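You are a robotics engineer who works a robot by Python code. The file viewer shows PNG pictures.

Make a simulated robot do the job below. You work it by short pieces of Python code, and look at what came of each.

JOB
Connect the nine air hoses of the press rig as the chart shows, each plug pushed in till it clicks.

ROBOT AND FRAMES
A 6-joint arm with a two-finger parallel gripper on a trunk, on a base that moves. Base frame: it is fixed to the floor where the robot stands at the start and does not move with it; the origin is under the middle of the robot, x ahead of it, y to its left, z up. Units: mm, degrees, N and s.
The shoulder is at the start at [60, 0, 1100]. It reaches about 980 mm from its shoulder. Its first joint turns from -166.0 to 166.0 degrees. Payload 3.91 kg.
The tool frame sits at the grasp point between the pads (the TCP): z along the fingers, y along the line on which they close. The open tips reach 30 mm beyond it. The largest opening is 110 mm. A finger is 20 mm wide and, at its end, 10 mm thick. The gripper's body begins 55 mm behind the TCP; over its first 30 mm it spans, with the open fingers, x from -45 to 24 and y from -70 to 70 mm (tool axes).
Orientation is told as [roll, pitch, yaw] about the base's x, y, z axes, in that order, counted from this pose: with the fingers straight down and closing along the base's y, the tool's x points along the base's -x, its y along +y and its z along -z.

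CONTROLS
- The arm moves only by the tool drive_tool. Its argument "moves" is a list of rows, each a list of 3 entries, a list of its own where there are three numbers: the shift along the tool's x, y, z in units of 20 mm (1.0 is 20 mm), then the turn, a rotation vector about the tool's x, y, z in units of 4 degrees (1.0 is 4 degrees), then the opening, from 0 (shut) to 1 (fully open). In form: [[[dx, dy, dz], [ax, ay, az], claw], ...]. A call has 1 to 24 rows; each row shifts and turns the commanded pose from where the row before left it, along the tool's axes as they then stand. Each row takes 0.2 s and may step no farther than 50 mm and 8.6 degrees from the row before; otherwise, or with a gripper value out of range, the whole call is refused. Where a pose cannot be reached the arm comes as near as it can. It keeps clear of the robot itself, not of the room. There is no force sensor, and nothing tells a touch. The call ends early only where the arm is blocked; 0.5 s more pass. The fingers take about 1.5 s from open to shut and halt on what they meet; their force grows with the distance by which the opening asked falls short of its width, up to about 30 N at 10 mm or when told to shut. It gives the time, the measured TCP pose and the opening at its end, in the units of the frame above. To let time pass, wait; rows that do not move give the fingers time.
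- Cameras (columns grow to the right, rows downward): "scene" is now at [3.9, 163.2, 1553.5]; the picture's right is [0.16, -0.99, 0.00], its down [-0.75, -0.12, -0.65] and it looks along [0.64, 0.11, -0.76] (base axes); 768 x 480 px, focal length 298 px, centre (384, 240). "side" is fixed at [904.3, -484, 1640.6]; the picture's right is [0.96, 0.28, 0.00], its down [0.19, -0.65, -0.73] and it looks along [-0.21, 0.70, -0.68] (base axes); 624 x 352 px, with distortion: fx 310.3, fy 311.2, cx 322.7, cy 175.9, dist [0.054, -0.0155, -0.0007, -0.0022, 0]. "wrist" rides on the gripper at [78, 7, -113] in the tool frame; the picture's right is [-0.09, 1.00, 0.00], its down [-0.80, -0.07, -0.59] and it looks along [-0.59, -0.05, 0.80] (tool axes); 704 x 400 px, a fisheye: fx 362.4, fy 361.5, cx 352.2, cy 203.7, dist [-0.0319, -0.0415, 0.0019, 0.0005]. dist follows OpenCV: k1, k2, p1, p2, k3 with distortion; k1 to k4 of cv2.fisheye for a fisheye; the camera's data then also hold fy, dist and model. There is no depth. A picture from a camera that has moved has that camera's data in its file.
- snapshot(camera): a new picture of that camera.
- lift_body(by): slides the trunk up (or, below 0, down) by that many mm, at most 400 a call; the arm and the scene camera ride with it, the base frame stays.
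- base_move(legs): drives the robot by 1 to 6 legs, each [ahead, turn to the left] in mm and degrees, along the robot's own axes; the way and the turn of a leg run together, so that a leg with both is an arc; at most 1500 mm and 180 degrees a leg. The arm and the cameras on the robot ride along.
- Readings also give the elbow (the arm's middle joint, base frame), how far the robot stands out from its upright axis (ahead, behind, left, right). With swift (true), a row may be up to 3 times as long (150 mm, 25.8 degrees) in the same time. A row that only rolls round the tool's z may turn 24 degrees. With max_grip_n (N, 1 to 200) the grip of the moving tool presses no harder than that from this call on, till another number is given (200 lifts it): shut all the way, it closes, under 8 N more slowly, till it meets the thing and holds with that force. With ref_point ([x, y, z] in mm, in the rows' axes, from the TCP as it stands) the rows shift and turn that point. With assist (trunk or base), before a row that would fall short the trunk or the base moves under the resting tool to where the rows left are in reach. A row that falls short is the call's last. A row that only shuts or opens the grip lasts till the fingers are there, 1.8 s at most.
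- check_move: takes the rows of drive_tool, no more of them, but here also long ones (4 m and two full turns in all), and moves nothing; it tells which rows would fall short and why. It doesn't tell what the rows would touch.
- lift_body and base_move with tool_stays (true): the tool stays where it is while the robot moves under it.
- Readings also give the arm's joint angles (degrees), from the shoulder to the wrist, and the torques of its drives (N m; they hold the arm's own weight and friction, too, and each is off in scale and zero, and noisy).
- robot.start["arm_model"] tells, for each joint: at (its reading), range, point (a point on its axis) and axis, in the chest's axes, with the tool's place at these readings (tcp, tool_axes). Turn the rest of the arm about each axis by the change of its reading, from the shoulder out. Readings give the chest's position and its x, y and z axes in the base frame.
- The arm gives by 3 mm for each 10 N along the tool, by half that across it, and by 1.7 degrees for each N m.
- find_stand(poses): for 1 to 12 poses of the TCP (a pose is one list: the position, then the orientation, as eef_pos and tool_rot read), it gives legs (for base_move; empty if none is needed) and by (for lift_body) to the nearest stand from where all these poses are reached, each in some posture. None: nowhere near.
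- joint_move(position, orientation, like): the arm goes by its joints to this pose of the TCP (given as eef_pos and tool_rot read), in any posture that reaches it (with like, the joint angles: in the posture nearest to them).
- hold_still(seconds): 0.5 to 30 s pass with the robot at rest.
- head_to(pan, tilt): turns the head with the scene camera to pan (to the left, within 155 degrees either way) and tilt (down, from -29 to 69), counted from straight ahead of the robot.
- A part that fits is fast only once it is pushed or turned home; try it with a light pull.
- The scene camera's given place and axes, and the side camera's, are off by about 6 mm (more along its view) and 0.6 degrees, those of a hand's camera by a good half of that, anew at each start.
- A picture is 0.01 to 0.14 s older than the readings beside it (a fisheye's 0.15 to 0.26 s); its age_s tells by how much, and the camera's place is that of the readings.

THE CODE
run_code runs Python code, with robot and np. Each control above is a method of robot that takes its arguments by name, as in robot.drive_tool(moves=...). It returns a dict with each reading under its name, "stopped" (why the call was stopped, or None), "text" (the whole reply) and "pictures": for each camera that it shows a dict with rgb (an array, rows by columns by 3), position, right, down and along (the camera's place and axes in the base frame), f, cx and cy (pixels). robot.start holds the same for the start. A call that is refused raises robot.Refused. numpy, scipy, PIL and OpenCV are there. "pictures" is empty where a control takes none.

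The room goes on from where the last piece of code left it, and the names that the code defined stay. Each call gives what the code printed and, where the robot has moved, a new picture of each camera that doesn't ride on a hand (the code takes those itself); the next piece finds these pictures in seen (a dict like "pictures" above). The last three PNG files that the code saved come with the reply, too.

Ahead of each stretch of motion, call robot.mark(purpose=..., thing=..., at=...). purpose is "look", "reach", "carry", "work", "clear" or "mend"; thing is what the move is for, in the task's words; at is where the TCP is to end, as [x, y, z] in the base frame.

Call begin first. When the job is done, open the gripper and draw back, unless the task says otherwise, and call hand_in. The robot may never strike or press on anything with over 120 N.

Request:
begin()

```text
The code runs in /workdir/runs/start0.
clock: 0.0
eef_pos: [205.1, 351.2, 1257.7]
tool_rot: [-0.1, 0.1, 0.0]
gripper_width: 110.1
joint angles: [-67.4, -4.1, 0.0, 105.9, 0.0, 78.2, 67.4]
joint torques: [-0.56, -10.07, -0.03, -6.17, 0.04, 0.01, -0.02]
elbow: [65.9, 8.1, 1504.8]
trunk travel left (down, up): [-525.0, 85.0]
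robot x, y, heading: [-0.2, -1.6, -0.2]
stands out: [260.0, 260.0, 420.0, 263.0]
chest position: [0.6, 0.4, 1099.9]
chest axes: [[1.0, 0.0, 0.0], [0.0, 1.0, -0.0001], [0.0, 0.0001, 1.0]]
head pan, tilt: [9.3, 49.3]
at 0 s; pictures: scene, side
```

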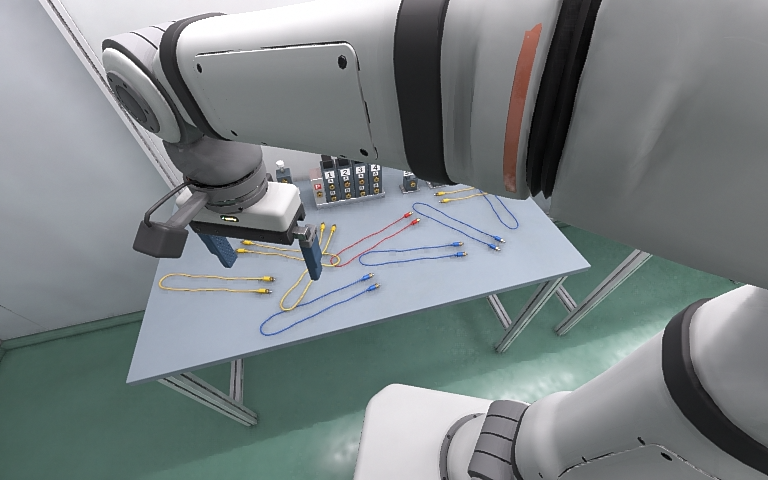

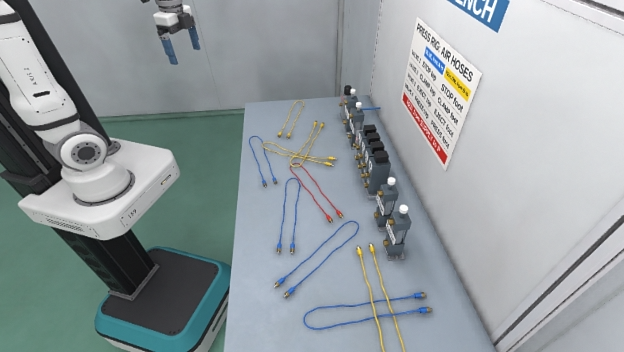

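```python
import numpy as np, cv2, json
from PIL import Image
s=robot.start
for k,v in s.items():
    if k!='pictures': print(k, v)
for k,p in s['pictures'].items():
    print(k,{a:b for a,b in p.items() if a!='rgb'})
def save(img,name,scale=1,crop=None):
    if crop is not None:
        x0,y0,x1,y1=crop; img=img[y0:y1,x0:x1]
    if scale!=1: img=cv2.resize(img,None,fx=scale,fy=scale,interpolation=cv2.INTER_CUBIC)
    Image.fromarray(img).save(name)
save(s['pictures']['side']['rgb'],'a.png',3,(220,0,560,352))
save(s['pictures']['scene']['rgb'],'b.png',3,(130,130,600,390))
w=robot.snapshot(camera='wrist')
print({a:b for a,b in w['pictures']['wrist'].items() if a!='rgb'})
save(w['pictures']['wrist']['rgb'],'c.png',2)
```

```text
stopped None
text clock: 0.0
eef_pos: [205.1, 351.2, 1257.7]
tool_rot: [-0.1, 0.1, 0.0]
gripper_width: 110.1
joint angles: [-67.4, -4.1, 0.0, 105.9, 0.0, 78.2, 67.4]
joint torques: [-0.56, -10.07, -0.03, -6.17, 0.04, 0.01, -0.02]
elbow: [65.9, 8.1, 1504.8]
trunk travel left (down, up): [-525.0, 85.0]
robot x, y, heading: [-0.2, -1.6, -0.2]
stands out: [260.0, 260.0, 420.0, 263.0]
chest position: [0.6, 0.4, 1099.9]
chest axes: [[1.0, 0.0, 0.0], [0.0, 1.0, -0.0001], [0.0, 0.0001, 1.0]]
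head pan, tilt: [9.3, 49.3]
clock 0.0
eef_pos [205.1, 351.2, 1257.7]
tool_rot [-0.1, 0.1, 0.0]
gripper_width 110.1
joint angles [-67.4, -4.1, 0.0, 105.9, 0.0, 78.2, 67.4]
joint torques [-0.56, -10.07, -0.03, -6.17, 0.04, 0.01, -0.02]
elbow [65.9, 8.1, 1504.8]
trunk travel left (down, up) [-525.0, 85.0]
robot x, y, heading [-0.2, -1.6, -0.2]
stands out [260.0, 260.0, 420.0, 263.0]
chest position [0.6, 0.4, 1099.9]
chest axes [[1.0, 0.0, 0.0], [0.0, 1.0, -0.0001], [0.0, 0.0001, 1.0]]
head pan, tilt [9.3, 49.3]
arm_model {'at': [-67.42, -4.07, 0.0, 105.9, 0.0, 78.18, 67.42], 'range': [[-164.0, 164.0], [-84.0, 118.0], [0.0, 0.0], [2.0, 147.0], [-164.0, 164.0], [-115.0, 115.0], [-172.0, 172.0]], 'point': [[60.0, 0.0, -159.8], [60.0, -0.1, 0.2], [56.7, -7.9, 119.8], [63.6, 8.5, 401.8], [111.1, 122.7, 414.6], [205.6, 350.0, 363.0], [205.6, 350.0, 293.0]], 'axis': [[0.0, 0.0001, -1.0], [-0.9234, 0.3839, 0.0], [0.0, 0.0, 0.0], [-0.9234, 0.3839, 0.0], [0.3758, 0.9038, -0.2049], [-0.9234, 0.3839, -0.0001], [0.0, 0.0, -1.0]], 'slides': [False, False, False, False, False, False, False], 'tcp': [205.6, 350.0, 158.0], 'tool_axes': [[-1.0, 0.0, 0.0], [0.0, 1.0, 0.0], [0.0, 0.0, -1.0]]}
scene {'position': array([   3.9,  163.2, 1553.5]), 'right': array([ 1.616e-01, -9.869e-01,  1.000e-04]), 'down': array([-0.748 , -0.1225, -0.6522]), 'along': array([ 0.6437,  0.1054, -0.758 ]), 'f': 298.4, 'cx': 384.0, 'cy': 240.0, 'age_s': 0.023}
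wrist {'position': array([ 127.1,  355.8, 1372. ]), 'right': array([8.630e-02, 9.962e-01, 5.000e-04]), 'down': array([ 0.8009, -0.0697,  0.5947]), 'along': array([ 0.5924, -0.0509, -0.804 ]), 'f': 362.4, 'cx': 352.2, 'cy': 203.7, 'fy': 361.5, 'dist': array([-0.0319, -0.0415,  0.0019,  0.0005]), 'model': 'fisheye', 'age_s': 0.21}
side {'position': array([ 904.3, -484. , 1640.6]), 'right': array([0.9589, 0.2838, 0.    ]), 'down': array([ 0.1931, -0.6526, -0.7327]), 'along': array([-0.2079,  0.7025, -0.6806]), 'f': 310.3, 'cx': 322.7, 'cy': 175.9, 'fy': 311.2, 'dist': array([ 0.054 , -0.0155, -0.0007, -0.0022,  0.    ]), 'model': 'radial', 'age_s': 0.03}
{'position': array([ 127.1,  355.8, 1372. ]), 'right': array([8.630e-02, 9.962e-01, 5.000e-04]), 'down': array([ 0.8009, -0.0697,  0.5947]), 'along': array([ 0.5924, -0.0509, -0.804 ]), 'f': 362.4, 'cx': 352.2, 'cy': 203.7, 'fy': 361.5, 'dist': array([-0.0319, -0.0415,  0.0019,  0.0005]), 'model': 'fisheye', 'age_s': 0.21}
at 0 s; pictures: a.png, b.png, c.png
```

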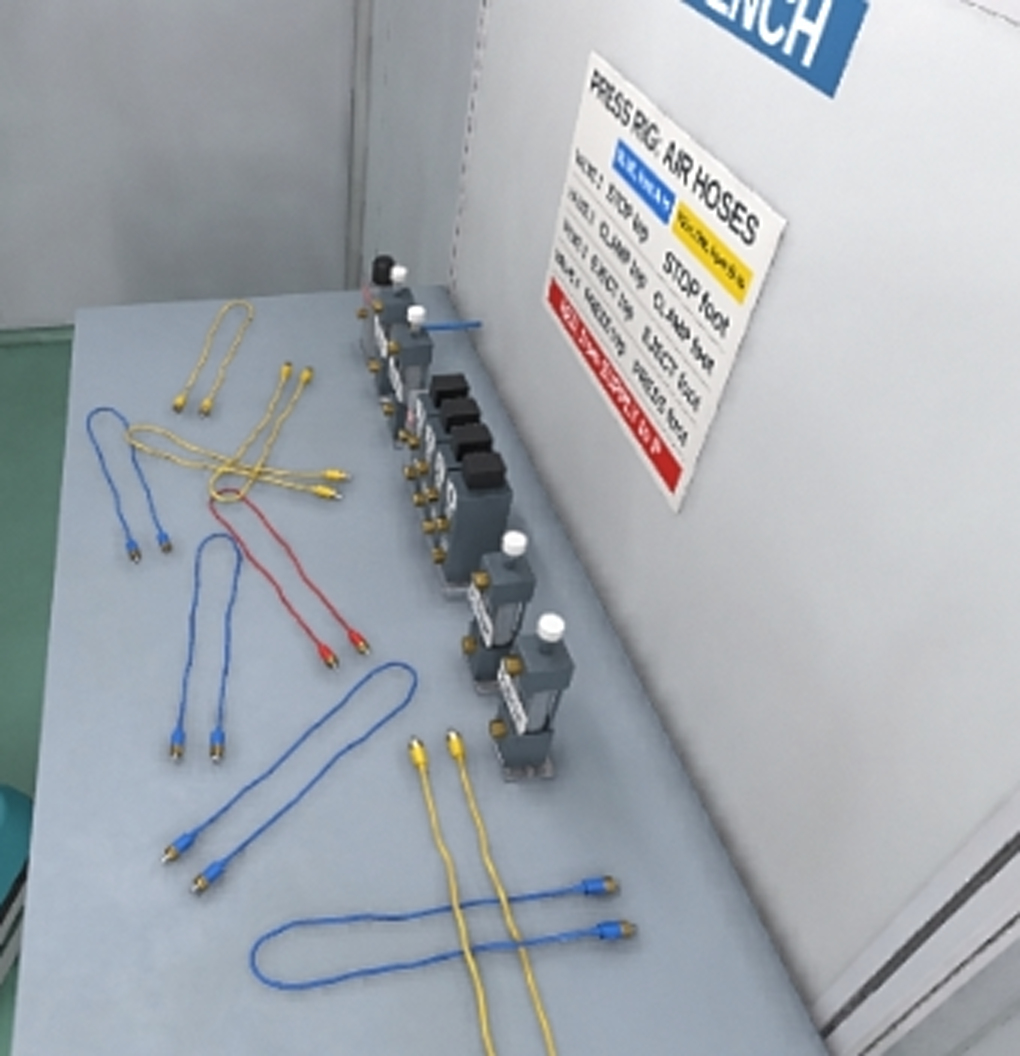

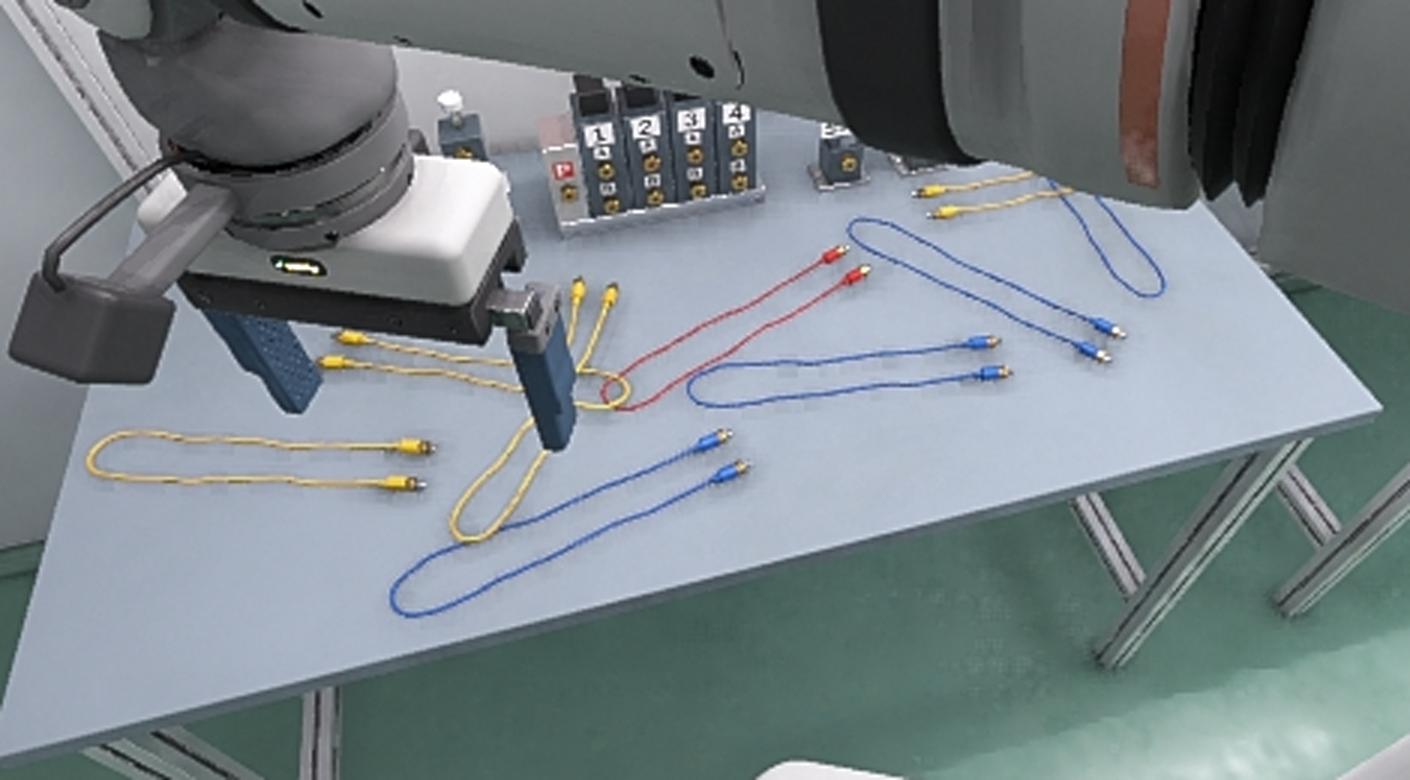

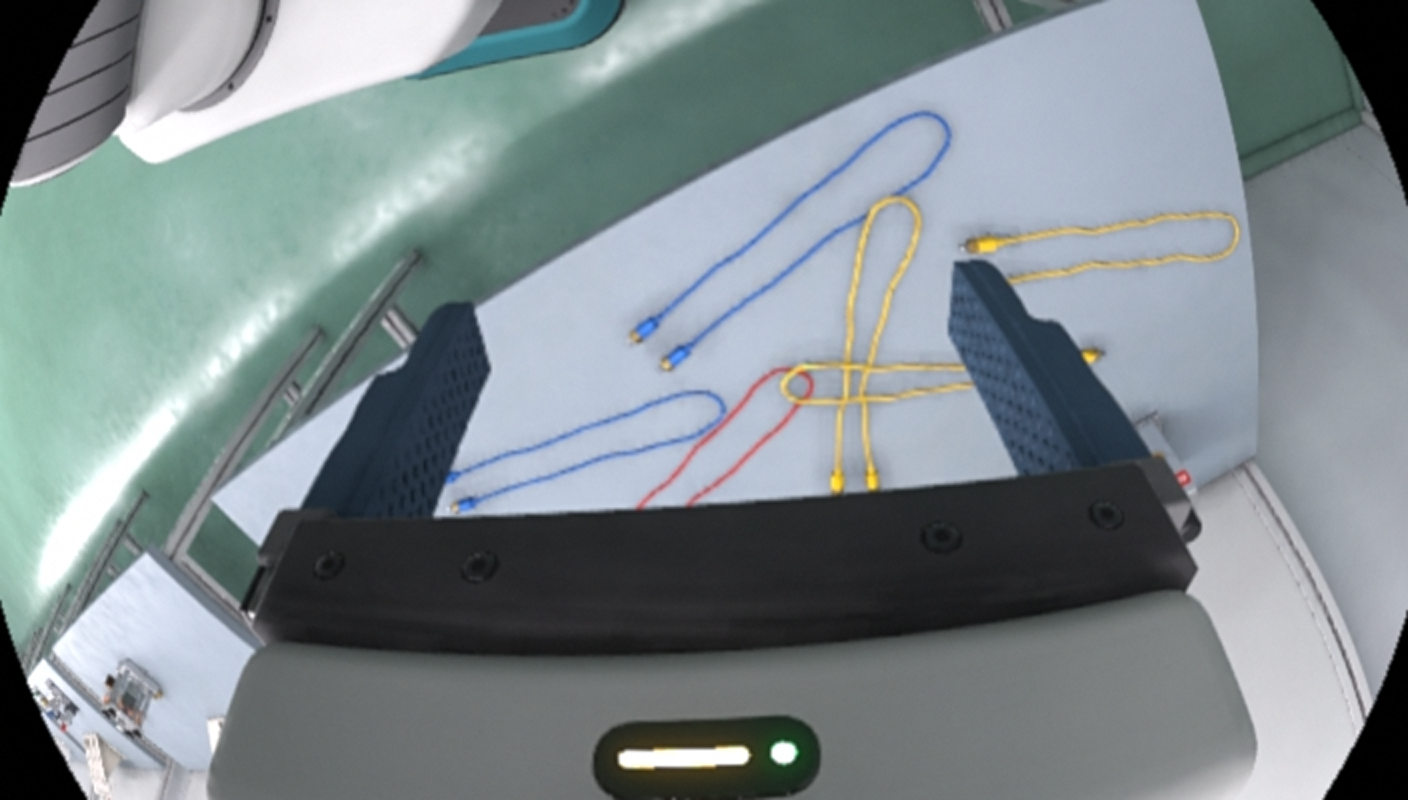

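```python
from scipy.spatial.transform import Rotation as Rot
from scipy.optimize import least_squares
np.set_printoptions(precision=2,suppress=True,linewidth=160)
def camR(p):
    R=np.array([p['right'],p['down'],p['along']],float).T
    U,S,Vt=np.linalg.svd(R); return U@Vt
def Kof(p): return np.array([[p['f'],0,p['cx']],[0,p.get('fy',p['f']),p['cy']],[0,0,1.]])
def ray_c(p,uv):
    uv=np.array(uv,float).reshape(-1,1,2)
    if p.get('model')=='fisheye':
        n=cv2.fisheye.undistortPoints(uv,Kof(p),np.array(p['dist'],float))
    elif 'dist' in p:
        n=cv2.undistortPoints(uv,Kof(p),np.array(p['dist'],float))
    else:
        n=cv2.undistortPoints(uv,Kof(p),np.zeros(5))
    n=n.reshape(-1,2); d=np.c_[n,np.ones(len(n))]
    return d/np.linalg.norm(d,axis=1,keepdims=True)
def ray(p,uv):
    d=ray_c(p,uv)@camR(p).T
    return d[0] if np.ndim(uv)==1 else d
def proj(p,X):
    X=np.array(X,float); one=X.ndim==1; X=X.reshape(-1,3)
    c=(X-np.array(p['position']))@camR(p)
    if p.get('model')=='fisheye':
        r=np.hypot(c[:,0],c[:,1]); th=np.arctan2(r,c[:,2]); k=p['dist']
        td=th*(1+k[0]*th**2+k[1]*th**4+k[2]*th**6+k[3]*th**8)
        s=td/np.maximum(r,1e-9)
        uv=np.c_[p['f']*s*c[:,0]+p['cx'],p['fy']*s*c[:,1]+p['cy']]
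    else:
        uv=cv2.projectPoints(c,np.zeros(3),np.zeros(3),Kof(p),np.array(p.get('dist',np.zeros(5)),float))[0].reshape(-1,2)
    return uv[0] if one else uv
def tri(obs):
    A=np.zeros((3,3));b=np.zeros(3)
    for p,uv in obs:
        d=ray(p,uv);M=np.eye(3)-np.outer(d,d);A+=M;b+=M@np.array(p['position'])
    X=np.linalg.solve(A,b)
    return X,[np.round(proj(p,X)-np.array(uv),1) for p,uv in obs]
def onz(p,uv,z):
    d=ray(p,uv);o=np.array(p['position'])
    if d.ndim==1: return o+d*(z-o[2])/d[2]
    return o+d*((z-o[2])/d[:,2])[:,None]
S0=s['pictures']['scene'];D0=s['pictures']['side'];W0=w['pictures']['wrist']
def sc(x,y): return np.array([130+(x+.5)/3-.5,130+(y+.5)/3-.5])
def sd(x,y): return np.array([220+(x+.5)/3-.5,(y+.5)/3-.5])
def wr(x,y): return np.array([(x+.5)/2-.5,(y+.5)/2-.5])
pts={'b1a':[(S0,sc(712,440)),(D0,sd(164,541)),(W0,wr(677,357))],
'b1b':[(S0,sc(728,472)),(D0,sd(133,548)),(W0,wr(646,328))],
'b2a':[(S0,sc(980,343)),(D0,sd(218,740))],
'b2b':[(S0,sc(992,373)),(D0,sd(178,740))],
'r a':[(S0,sc(833,255)),(D0,sd(357,638))],
'r b':[(S0,sc(855,275)),(D0,sd(326,653))],
'b3a':[(S0,sc(1105,326)),(D0,sd(209,874))],
'b3b':[(S0,sc(1092,350)),(D0,sd(181,845))],
'y1a':[(S0,sc(410,446)),(D0,sd(207,403))],
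'y1b':[(S0,sc(399,484)),(D0,sd(181,401)),(W0,wr(987,245))],
'y4a':[(S0,sc(931,191)),(D0,sd(455,745))],
'y4b':[(S0,sc(944,212)),(D0,sd(417,753))],
'tabcorner':[(S0,(127,382)),(D0,sd(76,310))],
'v4B':[(S0,sc(740,181)),(D0,sd(438,556))],
'v4A':[(S0,sc(738,147)),(D0,sd(430,526))],
'P':[(S0,sc(569,192)),(D0,sd(402,438))],
'c3foot':[(S0,sc(848,162)),(D0,sd(469,646))],
}
for k,o in pts.items(): print(k,*tri(o))
```

```text
b1a [480.84 295.85 813.18] [array([-1.2,  0.8]), array([ 0.4, -0.1]), array([-2.2,  1. ])]
b1b [447.78 272.59 813.06] [array([-0.9,  0.8]), array([ 0.3, -0. ]), array([-1.6,  1.1])]
b2a [652.58  32.16 813.86] [array([0.1, 0.1]), array([ 0.1, -0.1])]
b2b [612.67  19.81 814.61] [array([0.1, 0.1]), array([ 0.1, -0.1])]
r a [758.16 203.85 817.56] [array([-0.1, -0.1]), array([-0.1,  0.1])]
r b [730.   174.58 816.3 ] [array([0.1, 0.2]), array([ 0.1, -0.2])]
b3a [ 697.58 -104.62  813.74] [array([0.7, 0.6]), array([ 0.8, -0.7])]
b3b [661.05 -86.79 814.23] [array([0.4, 0.3]), array([ 0.4, -0.3])]
y1a [426.96 582.33 820.41] [array([-0.5, -0.6]), array([-0.3,  0.4])]
y1b [384.65 580.42 815.67] [array([-1.9,  0.1]), array([-0.4,  0.6]), array([-1.1,  1.8])]
y4a [891.68  94.62 816.7 ] [array([0.1, 0.1]), array([ 0.1, -0.2])]
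y4b [856.15  76.35 814.61] [array([0.3, 0.3]), array([ 0.3, -0.4])]
tabcorner [107.49 786.82 812.14] [array([-0.3, -0.3]), array([-0.1,  0.2])]
v4B [826.73 325.56 855.04] [array([0.1, 0.1]), array([ 0.1, -0.1])]
v4A [815.52 321.96 909.65] [array([0.9, 1.3]), array([ 0.9, -1.3])]
P [741.83 506.68 882.75] [array([0.4, 0.5]), array([ 0.3, -0.4])]
c3foot [885.44 200.49 852.71] [array([0.3, 0.3]), array([ 0.3, -0.4])]
at 0 s; pictures: none, as the robot has not moved
```

```python
ZT=808
for nm,p,uv in [('near-left',S0,(127,382)),('near-right',S0,(590,267)),('sideFL',D0,sd(76,310)),('sideBL',D0,sd(445,286)),('side front',D0,sd(14,1050)),('side back',D0,sd(835,1050))]:
    print(nm,onz(p,uv,ZT))
def warp(p,O,ex,ey,nx,ny,res=1.0):
    g=np.mgrid[0:ny,0:nx]
    X=np.array(O)+g[1].reshape(-1,1)*res*np.array(ex)+g[0].reshape(-1,1)*res*np.array(ey)
    uv=proj(p,X).astype(np.float32)
    c=(X-np.array(p['position']))@camR(p)
    if p.get('model')!='fisheye': uv[c[:,2]<1]=-100
    return cv2.remap(p['rgb'],uv[:,0].reshape(ny,nx),uv[:,1].reshape(ny,nx),cv2.INTER_CUBIC)
a=onz(S0,(127,382),ZT);b=onz(S0,(590,267),ZT)
e=(b-a)/np.linalg.norm(b-a);print(e,np.linalg.norm(b-a),np.degrees(np.arctan2(e[1],e[0])))
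n=np.array([-e[1],e[0],0]);print(n)
O=a-100*e+700*n; O[2]=814
im1=warp(S0,O,e,-n,1750,780);im2=warp(D0,O,e,-n,1750,780)
save(im1,'a.png');save(im2,'b.png')
save(D0['rgb'],'c.png',7,(395,10,490,175))
```

```text
near-left [107.54 789.07 808.  ]
near-right [ 631.31 -372.44  808.  ]
sideFL [103.33 794.83 808.  ]
sideBL [ 703.64 1063.73  808.  ]
side front [ 596.96 -286.27  808.  ]
side back [1234.01  -96.18  808.  ]
[ 0.41 -0.91 -0.  ] 1274.1457329939733 -65.72797967078833
[0.91 0.41 0.  ]
at 0 s; pictures: a.png, b.png, c.png
```

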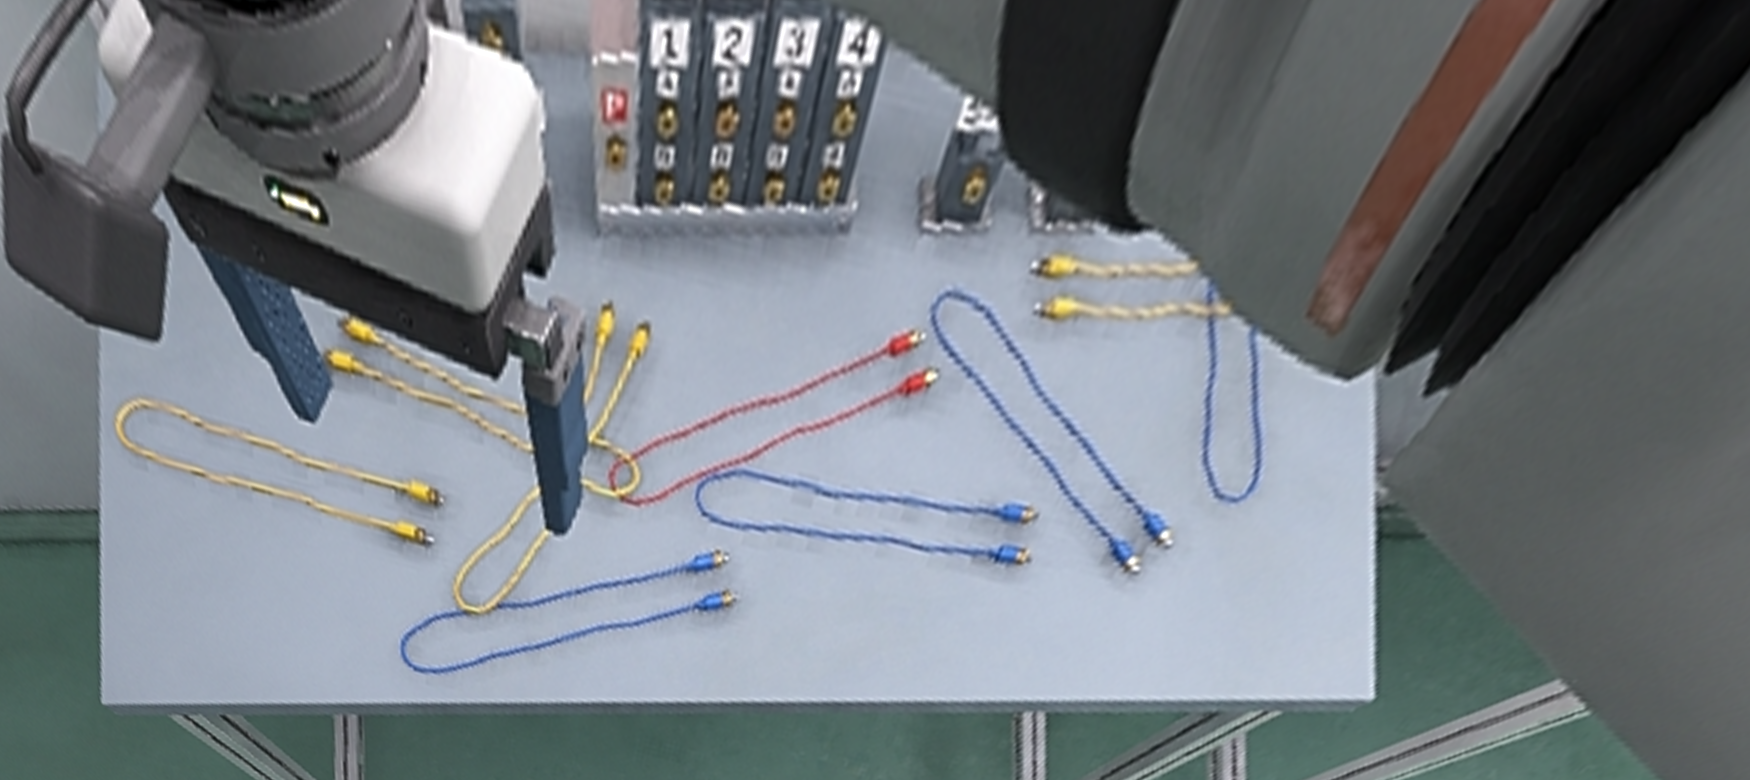

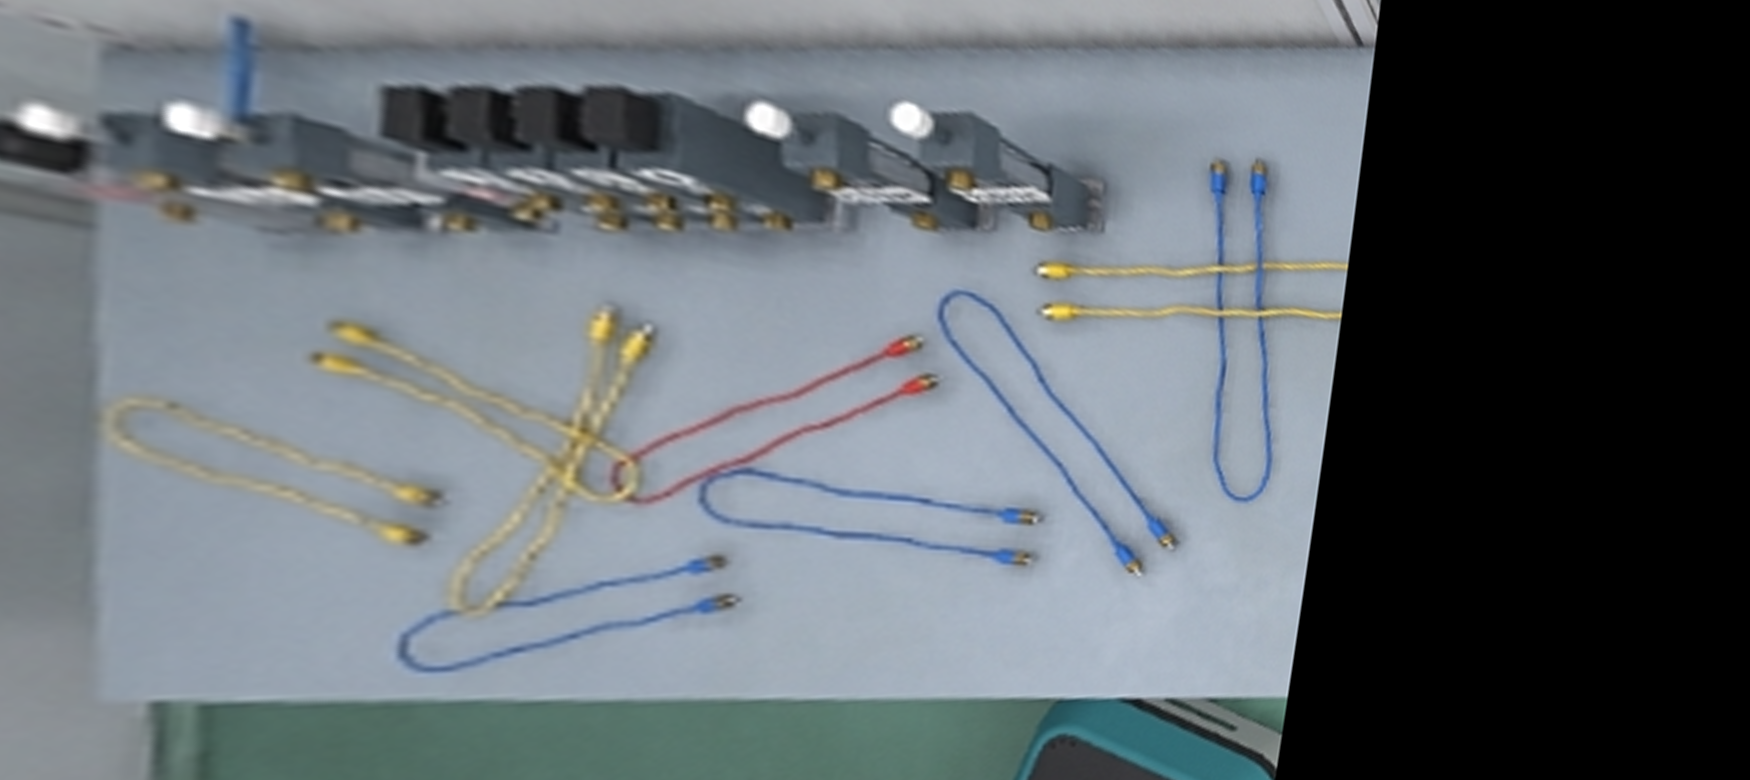

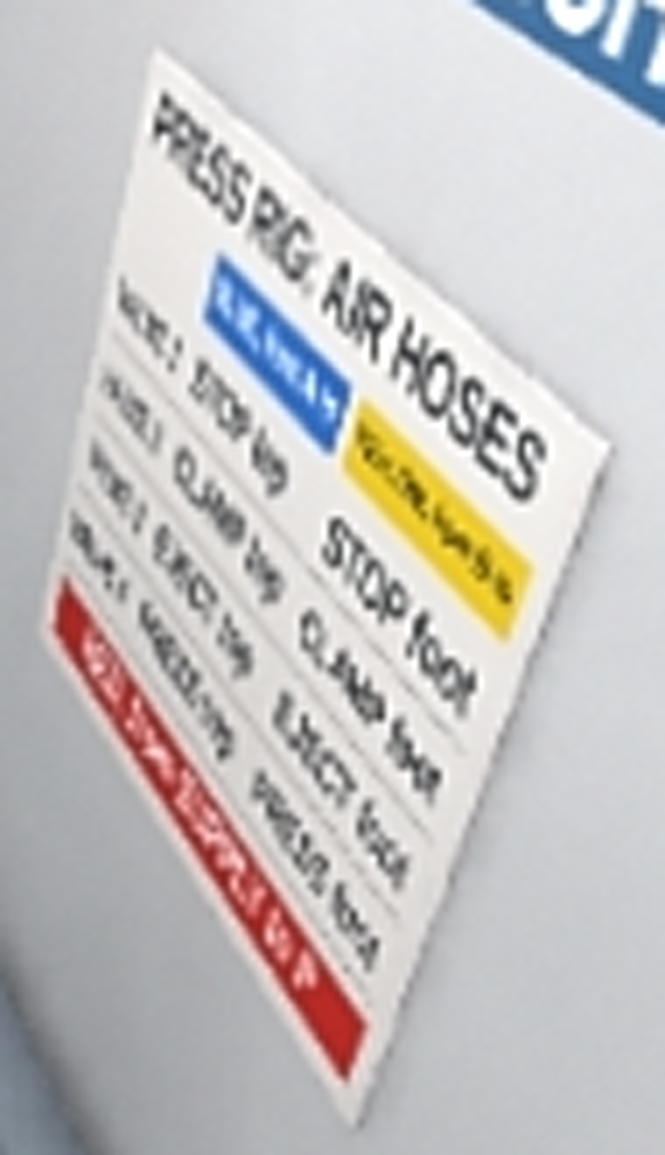

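```python
TO=np.array([a[0],a[1],0.]); TR=np.array([e,n,[0,0,1.]]).T
def T2B(X): return np.array(X,float)@TR.T+TO
def B2T(X): return (np.array(X,float)-TO)@TR
for k,o in pts.items(): print(k,B2T(tri(o)[0]))
print('robot',B2T([0,0,0]))
save(D0['rgb'],'a.png',4,(0,0,260,352))
# chart flat view: wall plane v~660
print(B2T(onz(D0,sd(445,286),ZT)))
im=warp(D0,T2B([350,655,1400]),e,[0,0,-1],1200,1000,0.5)
save(im,'b.png')
im=warp(D0,T2B([50,492,1050]),e,[0,0,-1],1700,450,0.6)
save(im,'c.png')
```

```text
b1a [603.07 137.55 813.18]
b1b [610.69  97.85 813.06]
b2a [914.06 185.72 813.86]
b2b [908.9  144.26 814.61]
r a [800.94 352.54 817.56]
r b [816.05 314.84 816.3 ]
b3a [1057.24  170.51  813.74]
b3b [1025.97  144.54  814.23]
y1a [319.77 206.2  820.41]
y1b [304.12 166.84 815.67]
y4a [955.4  429.35 816.7 ]
y4b [957.45 389.46 814.61]
tabcorner [  2.03  -0.98 812.14]
v4B [718.18 465.07 855.04]
v4A [716.85 453.38 909.65]
P [518.17 462.14 882.75]
c3foot [856.32 467.19 852.71]
robot [ 675.12 -422.4     0.  ]
[ -5.34 656.31 808.  ]
at 0 s; pictures: a.png, b.png, c.png
```

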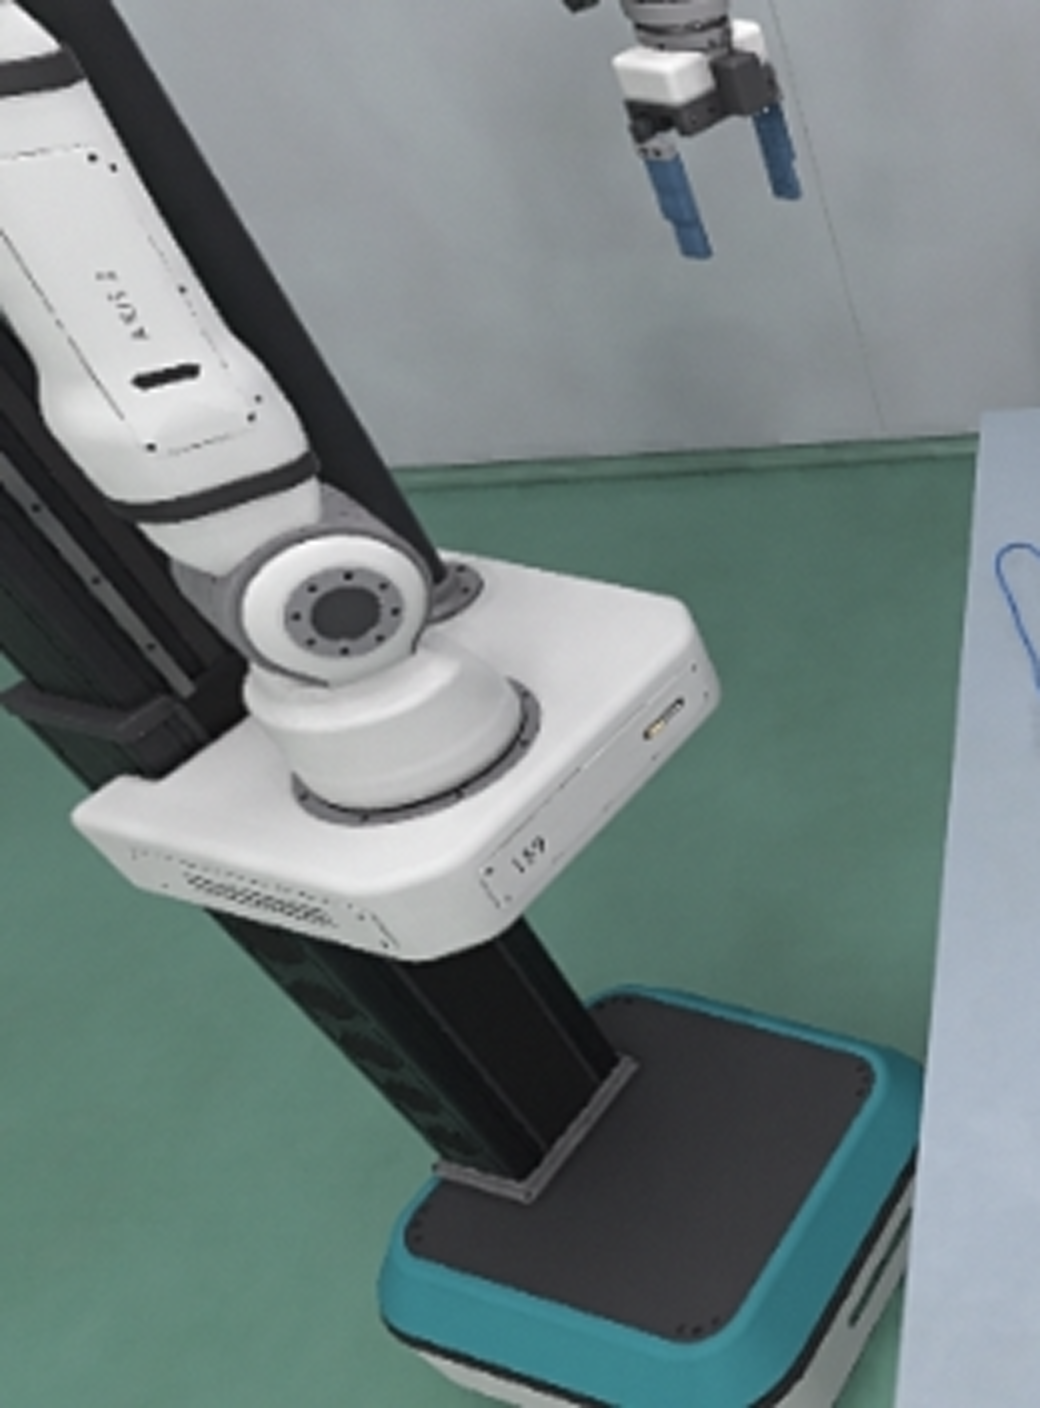

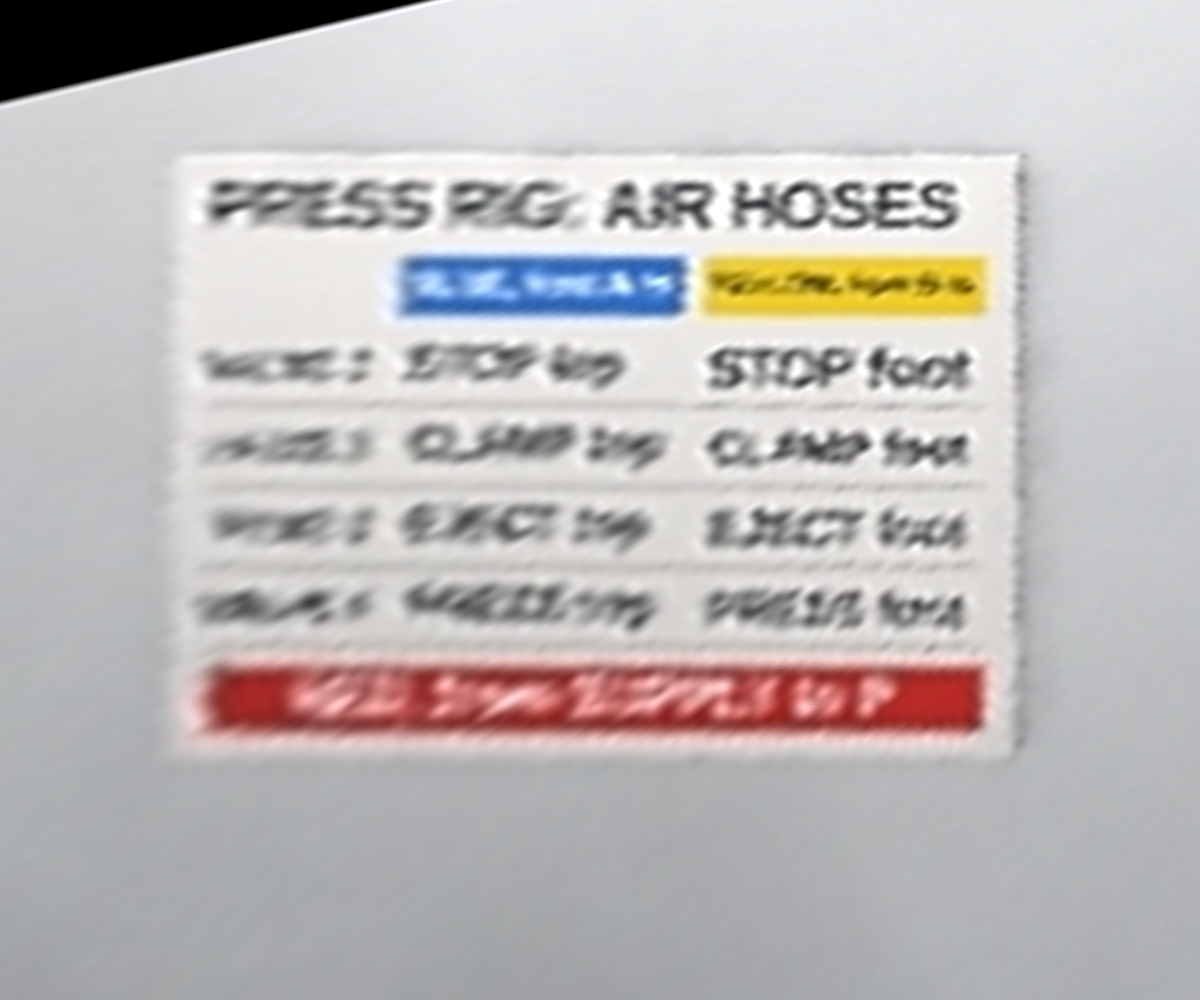

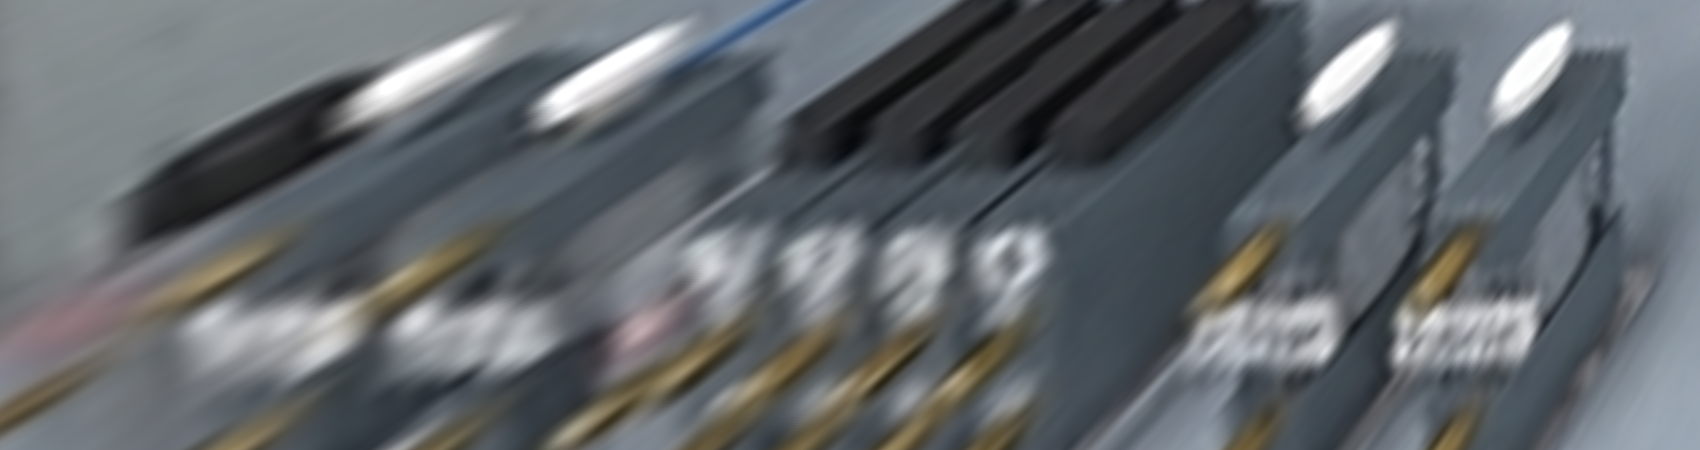

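```python
for q in [(690,605),(405,895),(75,815)]:
    print(onz(D0,np.array(q)/4,940))
print(onz(S0,(385,385),940))
print(onz(D0,np.array((415,960))/4,880),onz(D0,np.array((415,960))/4,860))
AM=robot.start['arm_model']
JI=[0,1,3,4,5,6]
AX=[np.array(AM['axis'][i])/np.linalg.norm(AM['axis'][i]) for i in JI];PT=[np.array(AM['point'][i]) for i in JI]
Q0=np.array([AM['at'][i] for i in JI]);QR=np.array([AM['range'][i] for i in JI])
def fk(q,full=False):
    R=np.eye(3);t=np.zeros(3);fr=[]
    for ax,p,d in zip(AX,PT,np.radians(np.array(q)-Q0)):
        fr.append((R@p+t,R@ax))
        Ri=Rot.from_rotvec(ax*d).as_matrix(); ti=p-Ri@p
        t=R@ti+t;R=R@Ri
    P=R@np.array(AM['tcp'])+t;Rt=R@np.array(AM['tool_axes']).T
    return (P,Rt,fr) if full else (P,Rt)
def ik(P,R,q0,it=30):
    q=np.array(q0,float)
    for i in range(it):
        p,r,fr=fk(q,True)
        er=np.r_[(P-p)/300,Rot.from_matrix(R@r.T).as_rotvec()]
        if np.linalg.norm(er)<1e-4: break
        J=np.array([np.r_[np.cross(ax,p-o)/300,ax] for o,ax in fr]).T
        dq=np.linalg.solve(J.T@J+1e-3*np.eye(6),J.T@er)
        m=np.abs(dq).max()
        if m>0.4: dq*=0.4/m
        q+=np.degrees(dq)
    return q,np.linalg.norm(er)*300
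R0=np.diag([-1.,1,-1])
def rpy2R(rpy): return Rot.from_euler('xyz',rpy,degrees=True).as_matrix()@R0
def R2rpy(R): return Rot.from_matrix(R@R0.T).as_euler('xyz',degrees=True)
PSI=np.degrees(np.arctan2(n[1],n[0]));print(PSI)
def Rgrip(yawT,tilt):  # yawT: plug direction, counted from +v to the left; tilt: fingers lean forward
    return Rot.from_euler('z',PSI+yawT,degrees=True).as_matrix()@Rot.from_euler('y',-tilt,degrees=True).as_matrix()@R0
def ikstand(P,R,stand,q0=None):
    u,v,h,z=stand
    Rc=Rot.from_euler('z',PSI+h,degrees=True).as_matrix();c=T2B([u,v,z])
    Pl=Rc.T@(P-c);Rl=Rc.T@R
    if q0 is None:
        wc=Pl-205*Rl[:,2];j1=-np.degrees(np.arctan2(wc[1],wc[0]-60))
        yaw=np.degrees(np.arctan2(-Rl[1,0],-Rl[0,0]))
        q0=[j1,30,90,0,60,((-j1-yaw+180)%360)-180]
    return ik(Pl,Rl,q0)
print(fk([0,0,90,0,90,0]))
tg={'y1':(320,206,840,-103),'y2':(250,370,840,62),'y3':(505,380,840,-8),'y4':(957,430,840,90),'r':(801,352,840,-68),'b1':(610,98,840,-78),'b2':(914,185,840,-95),'b3':(1057,170,840,-147),'b4':(1120,520,840,0),'b4b':(1160,520,840,0),
'sup':(150,430,905,0),'c1f':(270,430,880,0),'c1t':(270,430,990,0),'v1':(570,430,880,0),'c4f':(970,430,880,0),'c4t':(970,430,990,0)}
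for stand in [(700,-290,0,1100),(700,-230,0,1100),(720,-200,0,1100)]:
    print(stand)
    for k,(u,v,z,y) in tg.items():
        print('  ',k,*ikstand(T2B([u,v,z]),Rgrip(y,25),stand))
```

```text
[139.9  210.56 940.  ]
[ 155.72 -122.92  940.  ]
[-124.52 -126.96  940.  ]
[164.13 187.46 940.  ]
[ 144.24 -138.05  880.  ] [ 124.25 -128.96  860.  ]
24.27202032921167
(array([467.73,  -0.07, 232.93]), array([[-1.,  0.,  0.],
       [ 0.,  1.,  0.],
       [-0.,  0., -1.]]))
(700, -290, 0, 1100)
   y1 [-45.56  60.32  75.63 -13.92  66.39 156.68] 0.00018745370345631408
   y2 [-33.73  63.13  69.24  25.54  27.65 -48.92] 0.023889489110687032
   y3 [-21.56  51.42  96.71 -51.44  15.48  77.61] 0.0018769859269668575
   y4 [  27.5    76.06   40.89   22.69   76.3  -125.53] 0.0025826222444920942
   r [  2.14  50.25  99.64 -51.65  29.47 111.43] 0.0009787683802691194
   b1 [-29.43  38.52 135.33 -61.05  27.44 167.18] 0.00031193525108918043
   b2 [ 16.8   42.58 120.64 -66.62  26.8  141.18] 0.0006203332532419705
   b3 [ 33.24  51.55  96.38 -31.73  47.35 138.65] 0.000620645720620237
   b4 [ 32.34  93.54   3.89  14.12  61.69 -36.41] 19.47663926808562
   b4b [ 34.73  94.04   2.6   14.4   62.81 -38.42] 42.209155401498435
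   sup [-43.81  91.18  -1.   -17.19  71.76  46.25] 23.85924726231164
   c1f [-36.87  66.29  55.14 -23.02  40.45  52.13] 0.005030989681873513
   c1t [-36.87  58.13  53.87 -19.56  49.25  47.27] 0.0011503688778815746
   v1 [-12.78  49.38  92.14 -21.21  15.01  32.17] 0.005394411938811522
   c4f [ 25.22  54.35  81.03  26.28  23.99 -47.39] 0.022759198773484087
   c4t [ 25.21  44.88  80.09  18.97  33.61 -39.08] 0.00015121188039241934
(700, -230, 0, 1100)
   y1 [-49.59  55.81  86.1  -12.83  61.2  161.09] 0.01943490622835952
   y2 [-36.8   57.24  82.74  31.81  19.96 -53.34] 0.001537317973177124
   y3 [-24.05  46.98 108.11 -75.79  13.38 104.99] 0.0037368439313105652
   y4 [  29.8    65.82   63.22   23.68   65.94 -132.43] 0.0018321915951201844
   r [  2.4   45.67 111.65 -63.95  25.37 124.99] 0.0007372508566271687
   b1 [-34.98  37.14 143.54 -68.38  24.75 181.5 ] 0.007851581294160056
   b2 [ 19.38  39.65 130.57 -82.99  24.36 156.52] 0.0012288470088884168
   b3 [ 36.89  47.55 106.58 -37.03  41.23 141.57] 0.0019937432822973943
   b4 [ 34.84  73.84  45.68  21.34  41.55 -48.54] 0.000720941331352168
   b4b [ 37.32  80.82  30.75  19.6   49.78 -47.59] 0.001971287435586615
   sup [-46.98  72.43  38.07 -22.45  54.03  57.8 ] 0.002151164117743882
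   c1f [-39.96  58.89  71.09 -29.17  33.86  62.08] 0.0034193729843857543
   c1t [-39.96  49.98  70.08 -23.58  42.75  54.98] 0.015491356540592634
   v1 [-14.22  43.94 104.68 -40.38   9.23  52.95] 0.016963192152544902
   c4f [ 27.74  48.59  93.93  37.66  18.77 -61.64] 0.0009755152641862235
   c4t [ 27.74  38.18  93.05  24.32  28.52 -47.14] 0.0017193916997490356
(720, -200, 0, 1100)
   y1 [-52.97  55.49  86.86 -11.32  61.2  163.51] 0.019352925989022128
   y2 [-39.98  56.07  85.49  31.68  17.55 -50.6 ] 0.0015114356522341896
   y3 [-27.62  45.68 111.65 -82.54  14.38 115.3 ] 0.008059921589457538
   y4 [  29.59   60.92   74.25   25.03   60.29 -135.1 ] 0.00031461733552504584
   r [  0.07  43.67 117.35 -69.75  24.68 133.8 ] 0.000530380414568239
   b1 [-41.54  36.98 145.3  -64.9   23.96 184.89] 0.004937667211561617
   b2 [ 17.92  38.29 136.37 -91.37  24.34 167.31] 0.0011757800615819255
   b3 [ 37.13  44.99 113.54 -40.51  37.73 145.79] 0.008766697129763336
   b4 [ 34.9   67.01  60.58  25.5   34.16 -53.84] 0.010167105800726063
   b4b [ 37.5   71.19  51.42  23.81  39.57 -53.61] 0.019674504786965044
   sup [-49.71  70.98  41.1  -23.62  53.57  61.47] 0.000986003381767711
   c1f [-42.96  57.65  73.78 -31.24  33.74  66.94] 0.0038069326370420518
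   c1t [-42.96  48.61  72.8  -25.19  42.59  59.26] 0.016296391433459345
   v1 [-17.25  41.97 109.37 -57.31   8.58  72.73] 0.006218713530355662
   c4f [ 27.35  45.22 101.68  47.07  15.37 -71.14] 0.009966295443086191
   c4t [ 27.35  34.09 100.81  27.24  25.09 -50.11] 0.004528441805809871
at 0 s; pictures: none, as the robot has not moved
```

```python
tg['v3B']=(660,430,880,0);tg['v3A']=(660,430,935,0);tg['mid']=(660,300,900,0);tg['near']=(660,150,840,0)
for stand in [(710,-240,0,950),(710,-240,0,880)]:
    print(stand)
    for k,(u,v,z,y) in tg.items():
        print('  ',k,*ikstand(T2B([u,v,z]),Rgrip(y,25),stand))
```

```text
(710, -240, 0, 950)
   y1 [-49.48  43.62  82.57 -11.58  76.56 157.45] 0.00089073985135617
   y2 [-36.98  45.4   79.09  18.62  34.03 -38.53] 0.00012244389733218565
   y3 [-24.61  31.63 105.44 -32.57  25.04  60.17] 0.010087234408792958
   y4 [  28.68   54.12   61.87   22.31   77.59 -126.15] 0.017745420505426816
   r [  1.21  29.3  109.75 -39.69  37.47  98.05] 0.00013674266158542203
   b1 [-35.42  10.98 141.27 -34.21  43.63 141.74] 0.013166043817750515
   b2 [ 17.51  18.22 129.46 -45.39  35.43 115.8 ] 0.024643845260158146
   b3 [ 35.34  31.26 106.11 -28.33  55.86 130.5 ] 0.0072905285759835795
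   b4 [ 33.76  62.88  44.29  17.12  52.91 -41.73] 0.012732394892403067
   b4b [ 36.27  70.47  28.82  16.58  61.14 -41.8 ] 0.025406927786589286
   sup [-46.94  69.99  20.04 -18.7   72.91  49.68] 5.831761077732544
   c1f [-40.06  49.78  63.88 -21.23  48.71  51.69] 0.0073294014482980655
   c1t [-40.06  45.76  54.14 -18.    61.68  46.07] 0.0009037639483324183
   v1 [-14.98  30.41  99.84 -14.34  26.22  26.55] 0.0007890842885387361
   c4f [ 26.42  35.57  90.58  20.28  32.84 -41.48] 0.00010234686639724289
   c4t [ 26.41  29.14  83.14  15.13  46.07 -34.86] 0.0018722553220045322
   v3B [ -5.46  28.54 103.12  -5.8   23.55  10.28] 0.0012136482443147708
   v3A [ -5.46  24.35 100.1   -4.53  30.73   8.85] 0.01194653961490325
   mid [ -7.25  11.89 125.76 -10.08  17.79  16.2 ] 0.008153462130158072
   near [-11.65   3.39 152.25 -92.16   4.9  102.75] 0.01675191907534167
(710, -240, 0, 880)
   y1 [-49.48  38.88  79.4  -11.32  84.3  155.86] 0.00081614656289155
   y2 [-36.98  40.83  75.85  15.64  41.49 -34.77] 0.002004015138406406
   y3 [-24.6   25.64 102.47 -24.79  32.92  51.29] 0.0002571028829868367
   y4 [  28.68   50.38   57.92   21.86   84.72 -123.23] 0.029267868896510132
   r [  1.21  23.02 106.76 -33.37  44.94  89.68] 0.015908790725436925
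   b1 [-35.42   1.29 137.5  -28.19  55.18 132.56] 0.0012282434085599374
   b2 [ 17.52  10.17 126.14 -36.39  44.07 104.15] 0.0013391276808187565
   b3 [ 35.34  25.24 103.13 -25.94  63.88 125.75] 0.0013000320992549706
   b4 [ 33.76  60.41  38.35  15.58  60.97 -38.91] 0.0011652083286698086
   b4b [ 36.26  73.76  11.24  15.    74.81 -37.61] 0.8475088904677995
   sup [-46.94  75.45  -1.67 -17.45  88.34  44.48] 23.711412728006014
   c1f [-40.06  46.7   58.61 -19.03  56.56  48.07] 0.026248752735316697
   c1t [-40.06  46.2   42.53 -16.59  72.36  42.47] 0.015672860750941327
   v1 [-14.98  25.42  95.79 -10.98  35.04  22.66] 0.004592376625208665
   c4f [ 26.41  31.08  86.43  16.63  41.03 -36.94] 0.0026101600555953537
   c4t [ 26.41  26.98  75.6   13.18  55.48 -31.8 ] 0.005473656033268461
   v3B [-5.46 23.36 99.08 -4.28 32.74  8.56] 0.005746100136202642
   v3A [-5.46 20.31 94.57 -3.58 40.28  7.69] 0.0008926058219553207
   mid [ -7.26   5.53 120.81  -6.34  28.98  12.14] 0.0002092307395441032
   near [-11.63  -8.49 147.73 -17.06  16.92  26.93] 0.0011550595981464702
at 0 s; pictures: none, as the robot has not moved
```

```python
LOG=[]
def brief(r):
    print('t',r['clock'],'T',B2T(r['eef_pos']),'rot',r['tool_rot'],'w',r['gripper_width'],'q',r['joint angles'],'stop',r['stopped'])
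robot.mark(purpose='reach',thing='the air hoses on the press rig table',at=T2B([349,-29,1118]).tolist())
r=robot.base_move(legs=[[120,24.4],[72,0]]);brief(r);print(r['text'])
r=robot.lift_body(by=-140);brief(r)
r=robot.head_to(pan=-6,tilt=40);print(r['text']);print(B2T(r['chest position']))
LAST=r
```

```text
t 2.6 T [ 352.68  -29.86 1257.2 ] rot [0.0, 0.1, 24.5] w 110.1 q [-67.4, -4.1, 0.0, 105.9, 0.0, 78.2, 67.4] stop None
clock: 2.6
eef_pos: [225.3, 455.3, 1257.2]
tool_rot: [0.0, 0.1, 24.5]
gripper_width: 110.1
joint angles: [-67.4, -4.1, 0.0, 105.9, 0.0, 78.2, 67.4]
joint torques: [-0.84, -10.28, 0.01, -6.18, 0.03, -0.03, -0.02]
elbow: [238.6, 86.3, 1500.2]
trunk travel left (down, up): [-525.0, 85.0]
robot x, y, heading: [183.3, 53.6, 24.4]
stands out: [260.0, 260.0, 420.0, 263.0]
chest position: [182.8, 51.8, 1099.4]
chest axes: [[0.911, 0.4124, -0.0003], [-0.4124, 0.911, 0.0], [0.0003, 0.0002, 1.0]]
head pan, tilt: [9.3, 49.3]
t 4.9 T [ 352.96  -30.2  1118.2 ] rot [0.0, 0.1, 24.5] w 110.1 q [-67.4, -4.1, 0.0, 105.9, 0.0, 78.2, 67.4] stop None
clock: 6.1
eef_pos: [225.1, 454.9, 1117.8]
tool_rot: [0.0, 0.1, 24.4]
gripper_width: 110.1
joint angles: [-67.4, -4.1, 0.0, 105.9, 0.0, 78.2, 67.4]
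joint torques: [-0.75, -9.99, -0.05, -6.09, 0.04, -0.02, -0.02]
elbow: [236.8, 84.9, 1363.7]
trunk travel left (down, up): [-385.0, 225.0]
robot x, y, heading: [183.3, 53.5, 24.3]
stands out: [260.0, 260.0, 420.0, 263.0]
chest position: [183.0, 50.9, 959.2]
chest axes: [[0.9111, 0.4123, 0.0], [-0.4123, 0.9111, -0.0001], [0.0, 0.0, 1.0]]
head pan, tilt: [-5.9, 39.9]
[ 703.94 -234.65  959.2 ]
at 6 s; pictures: scene, side
```

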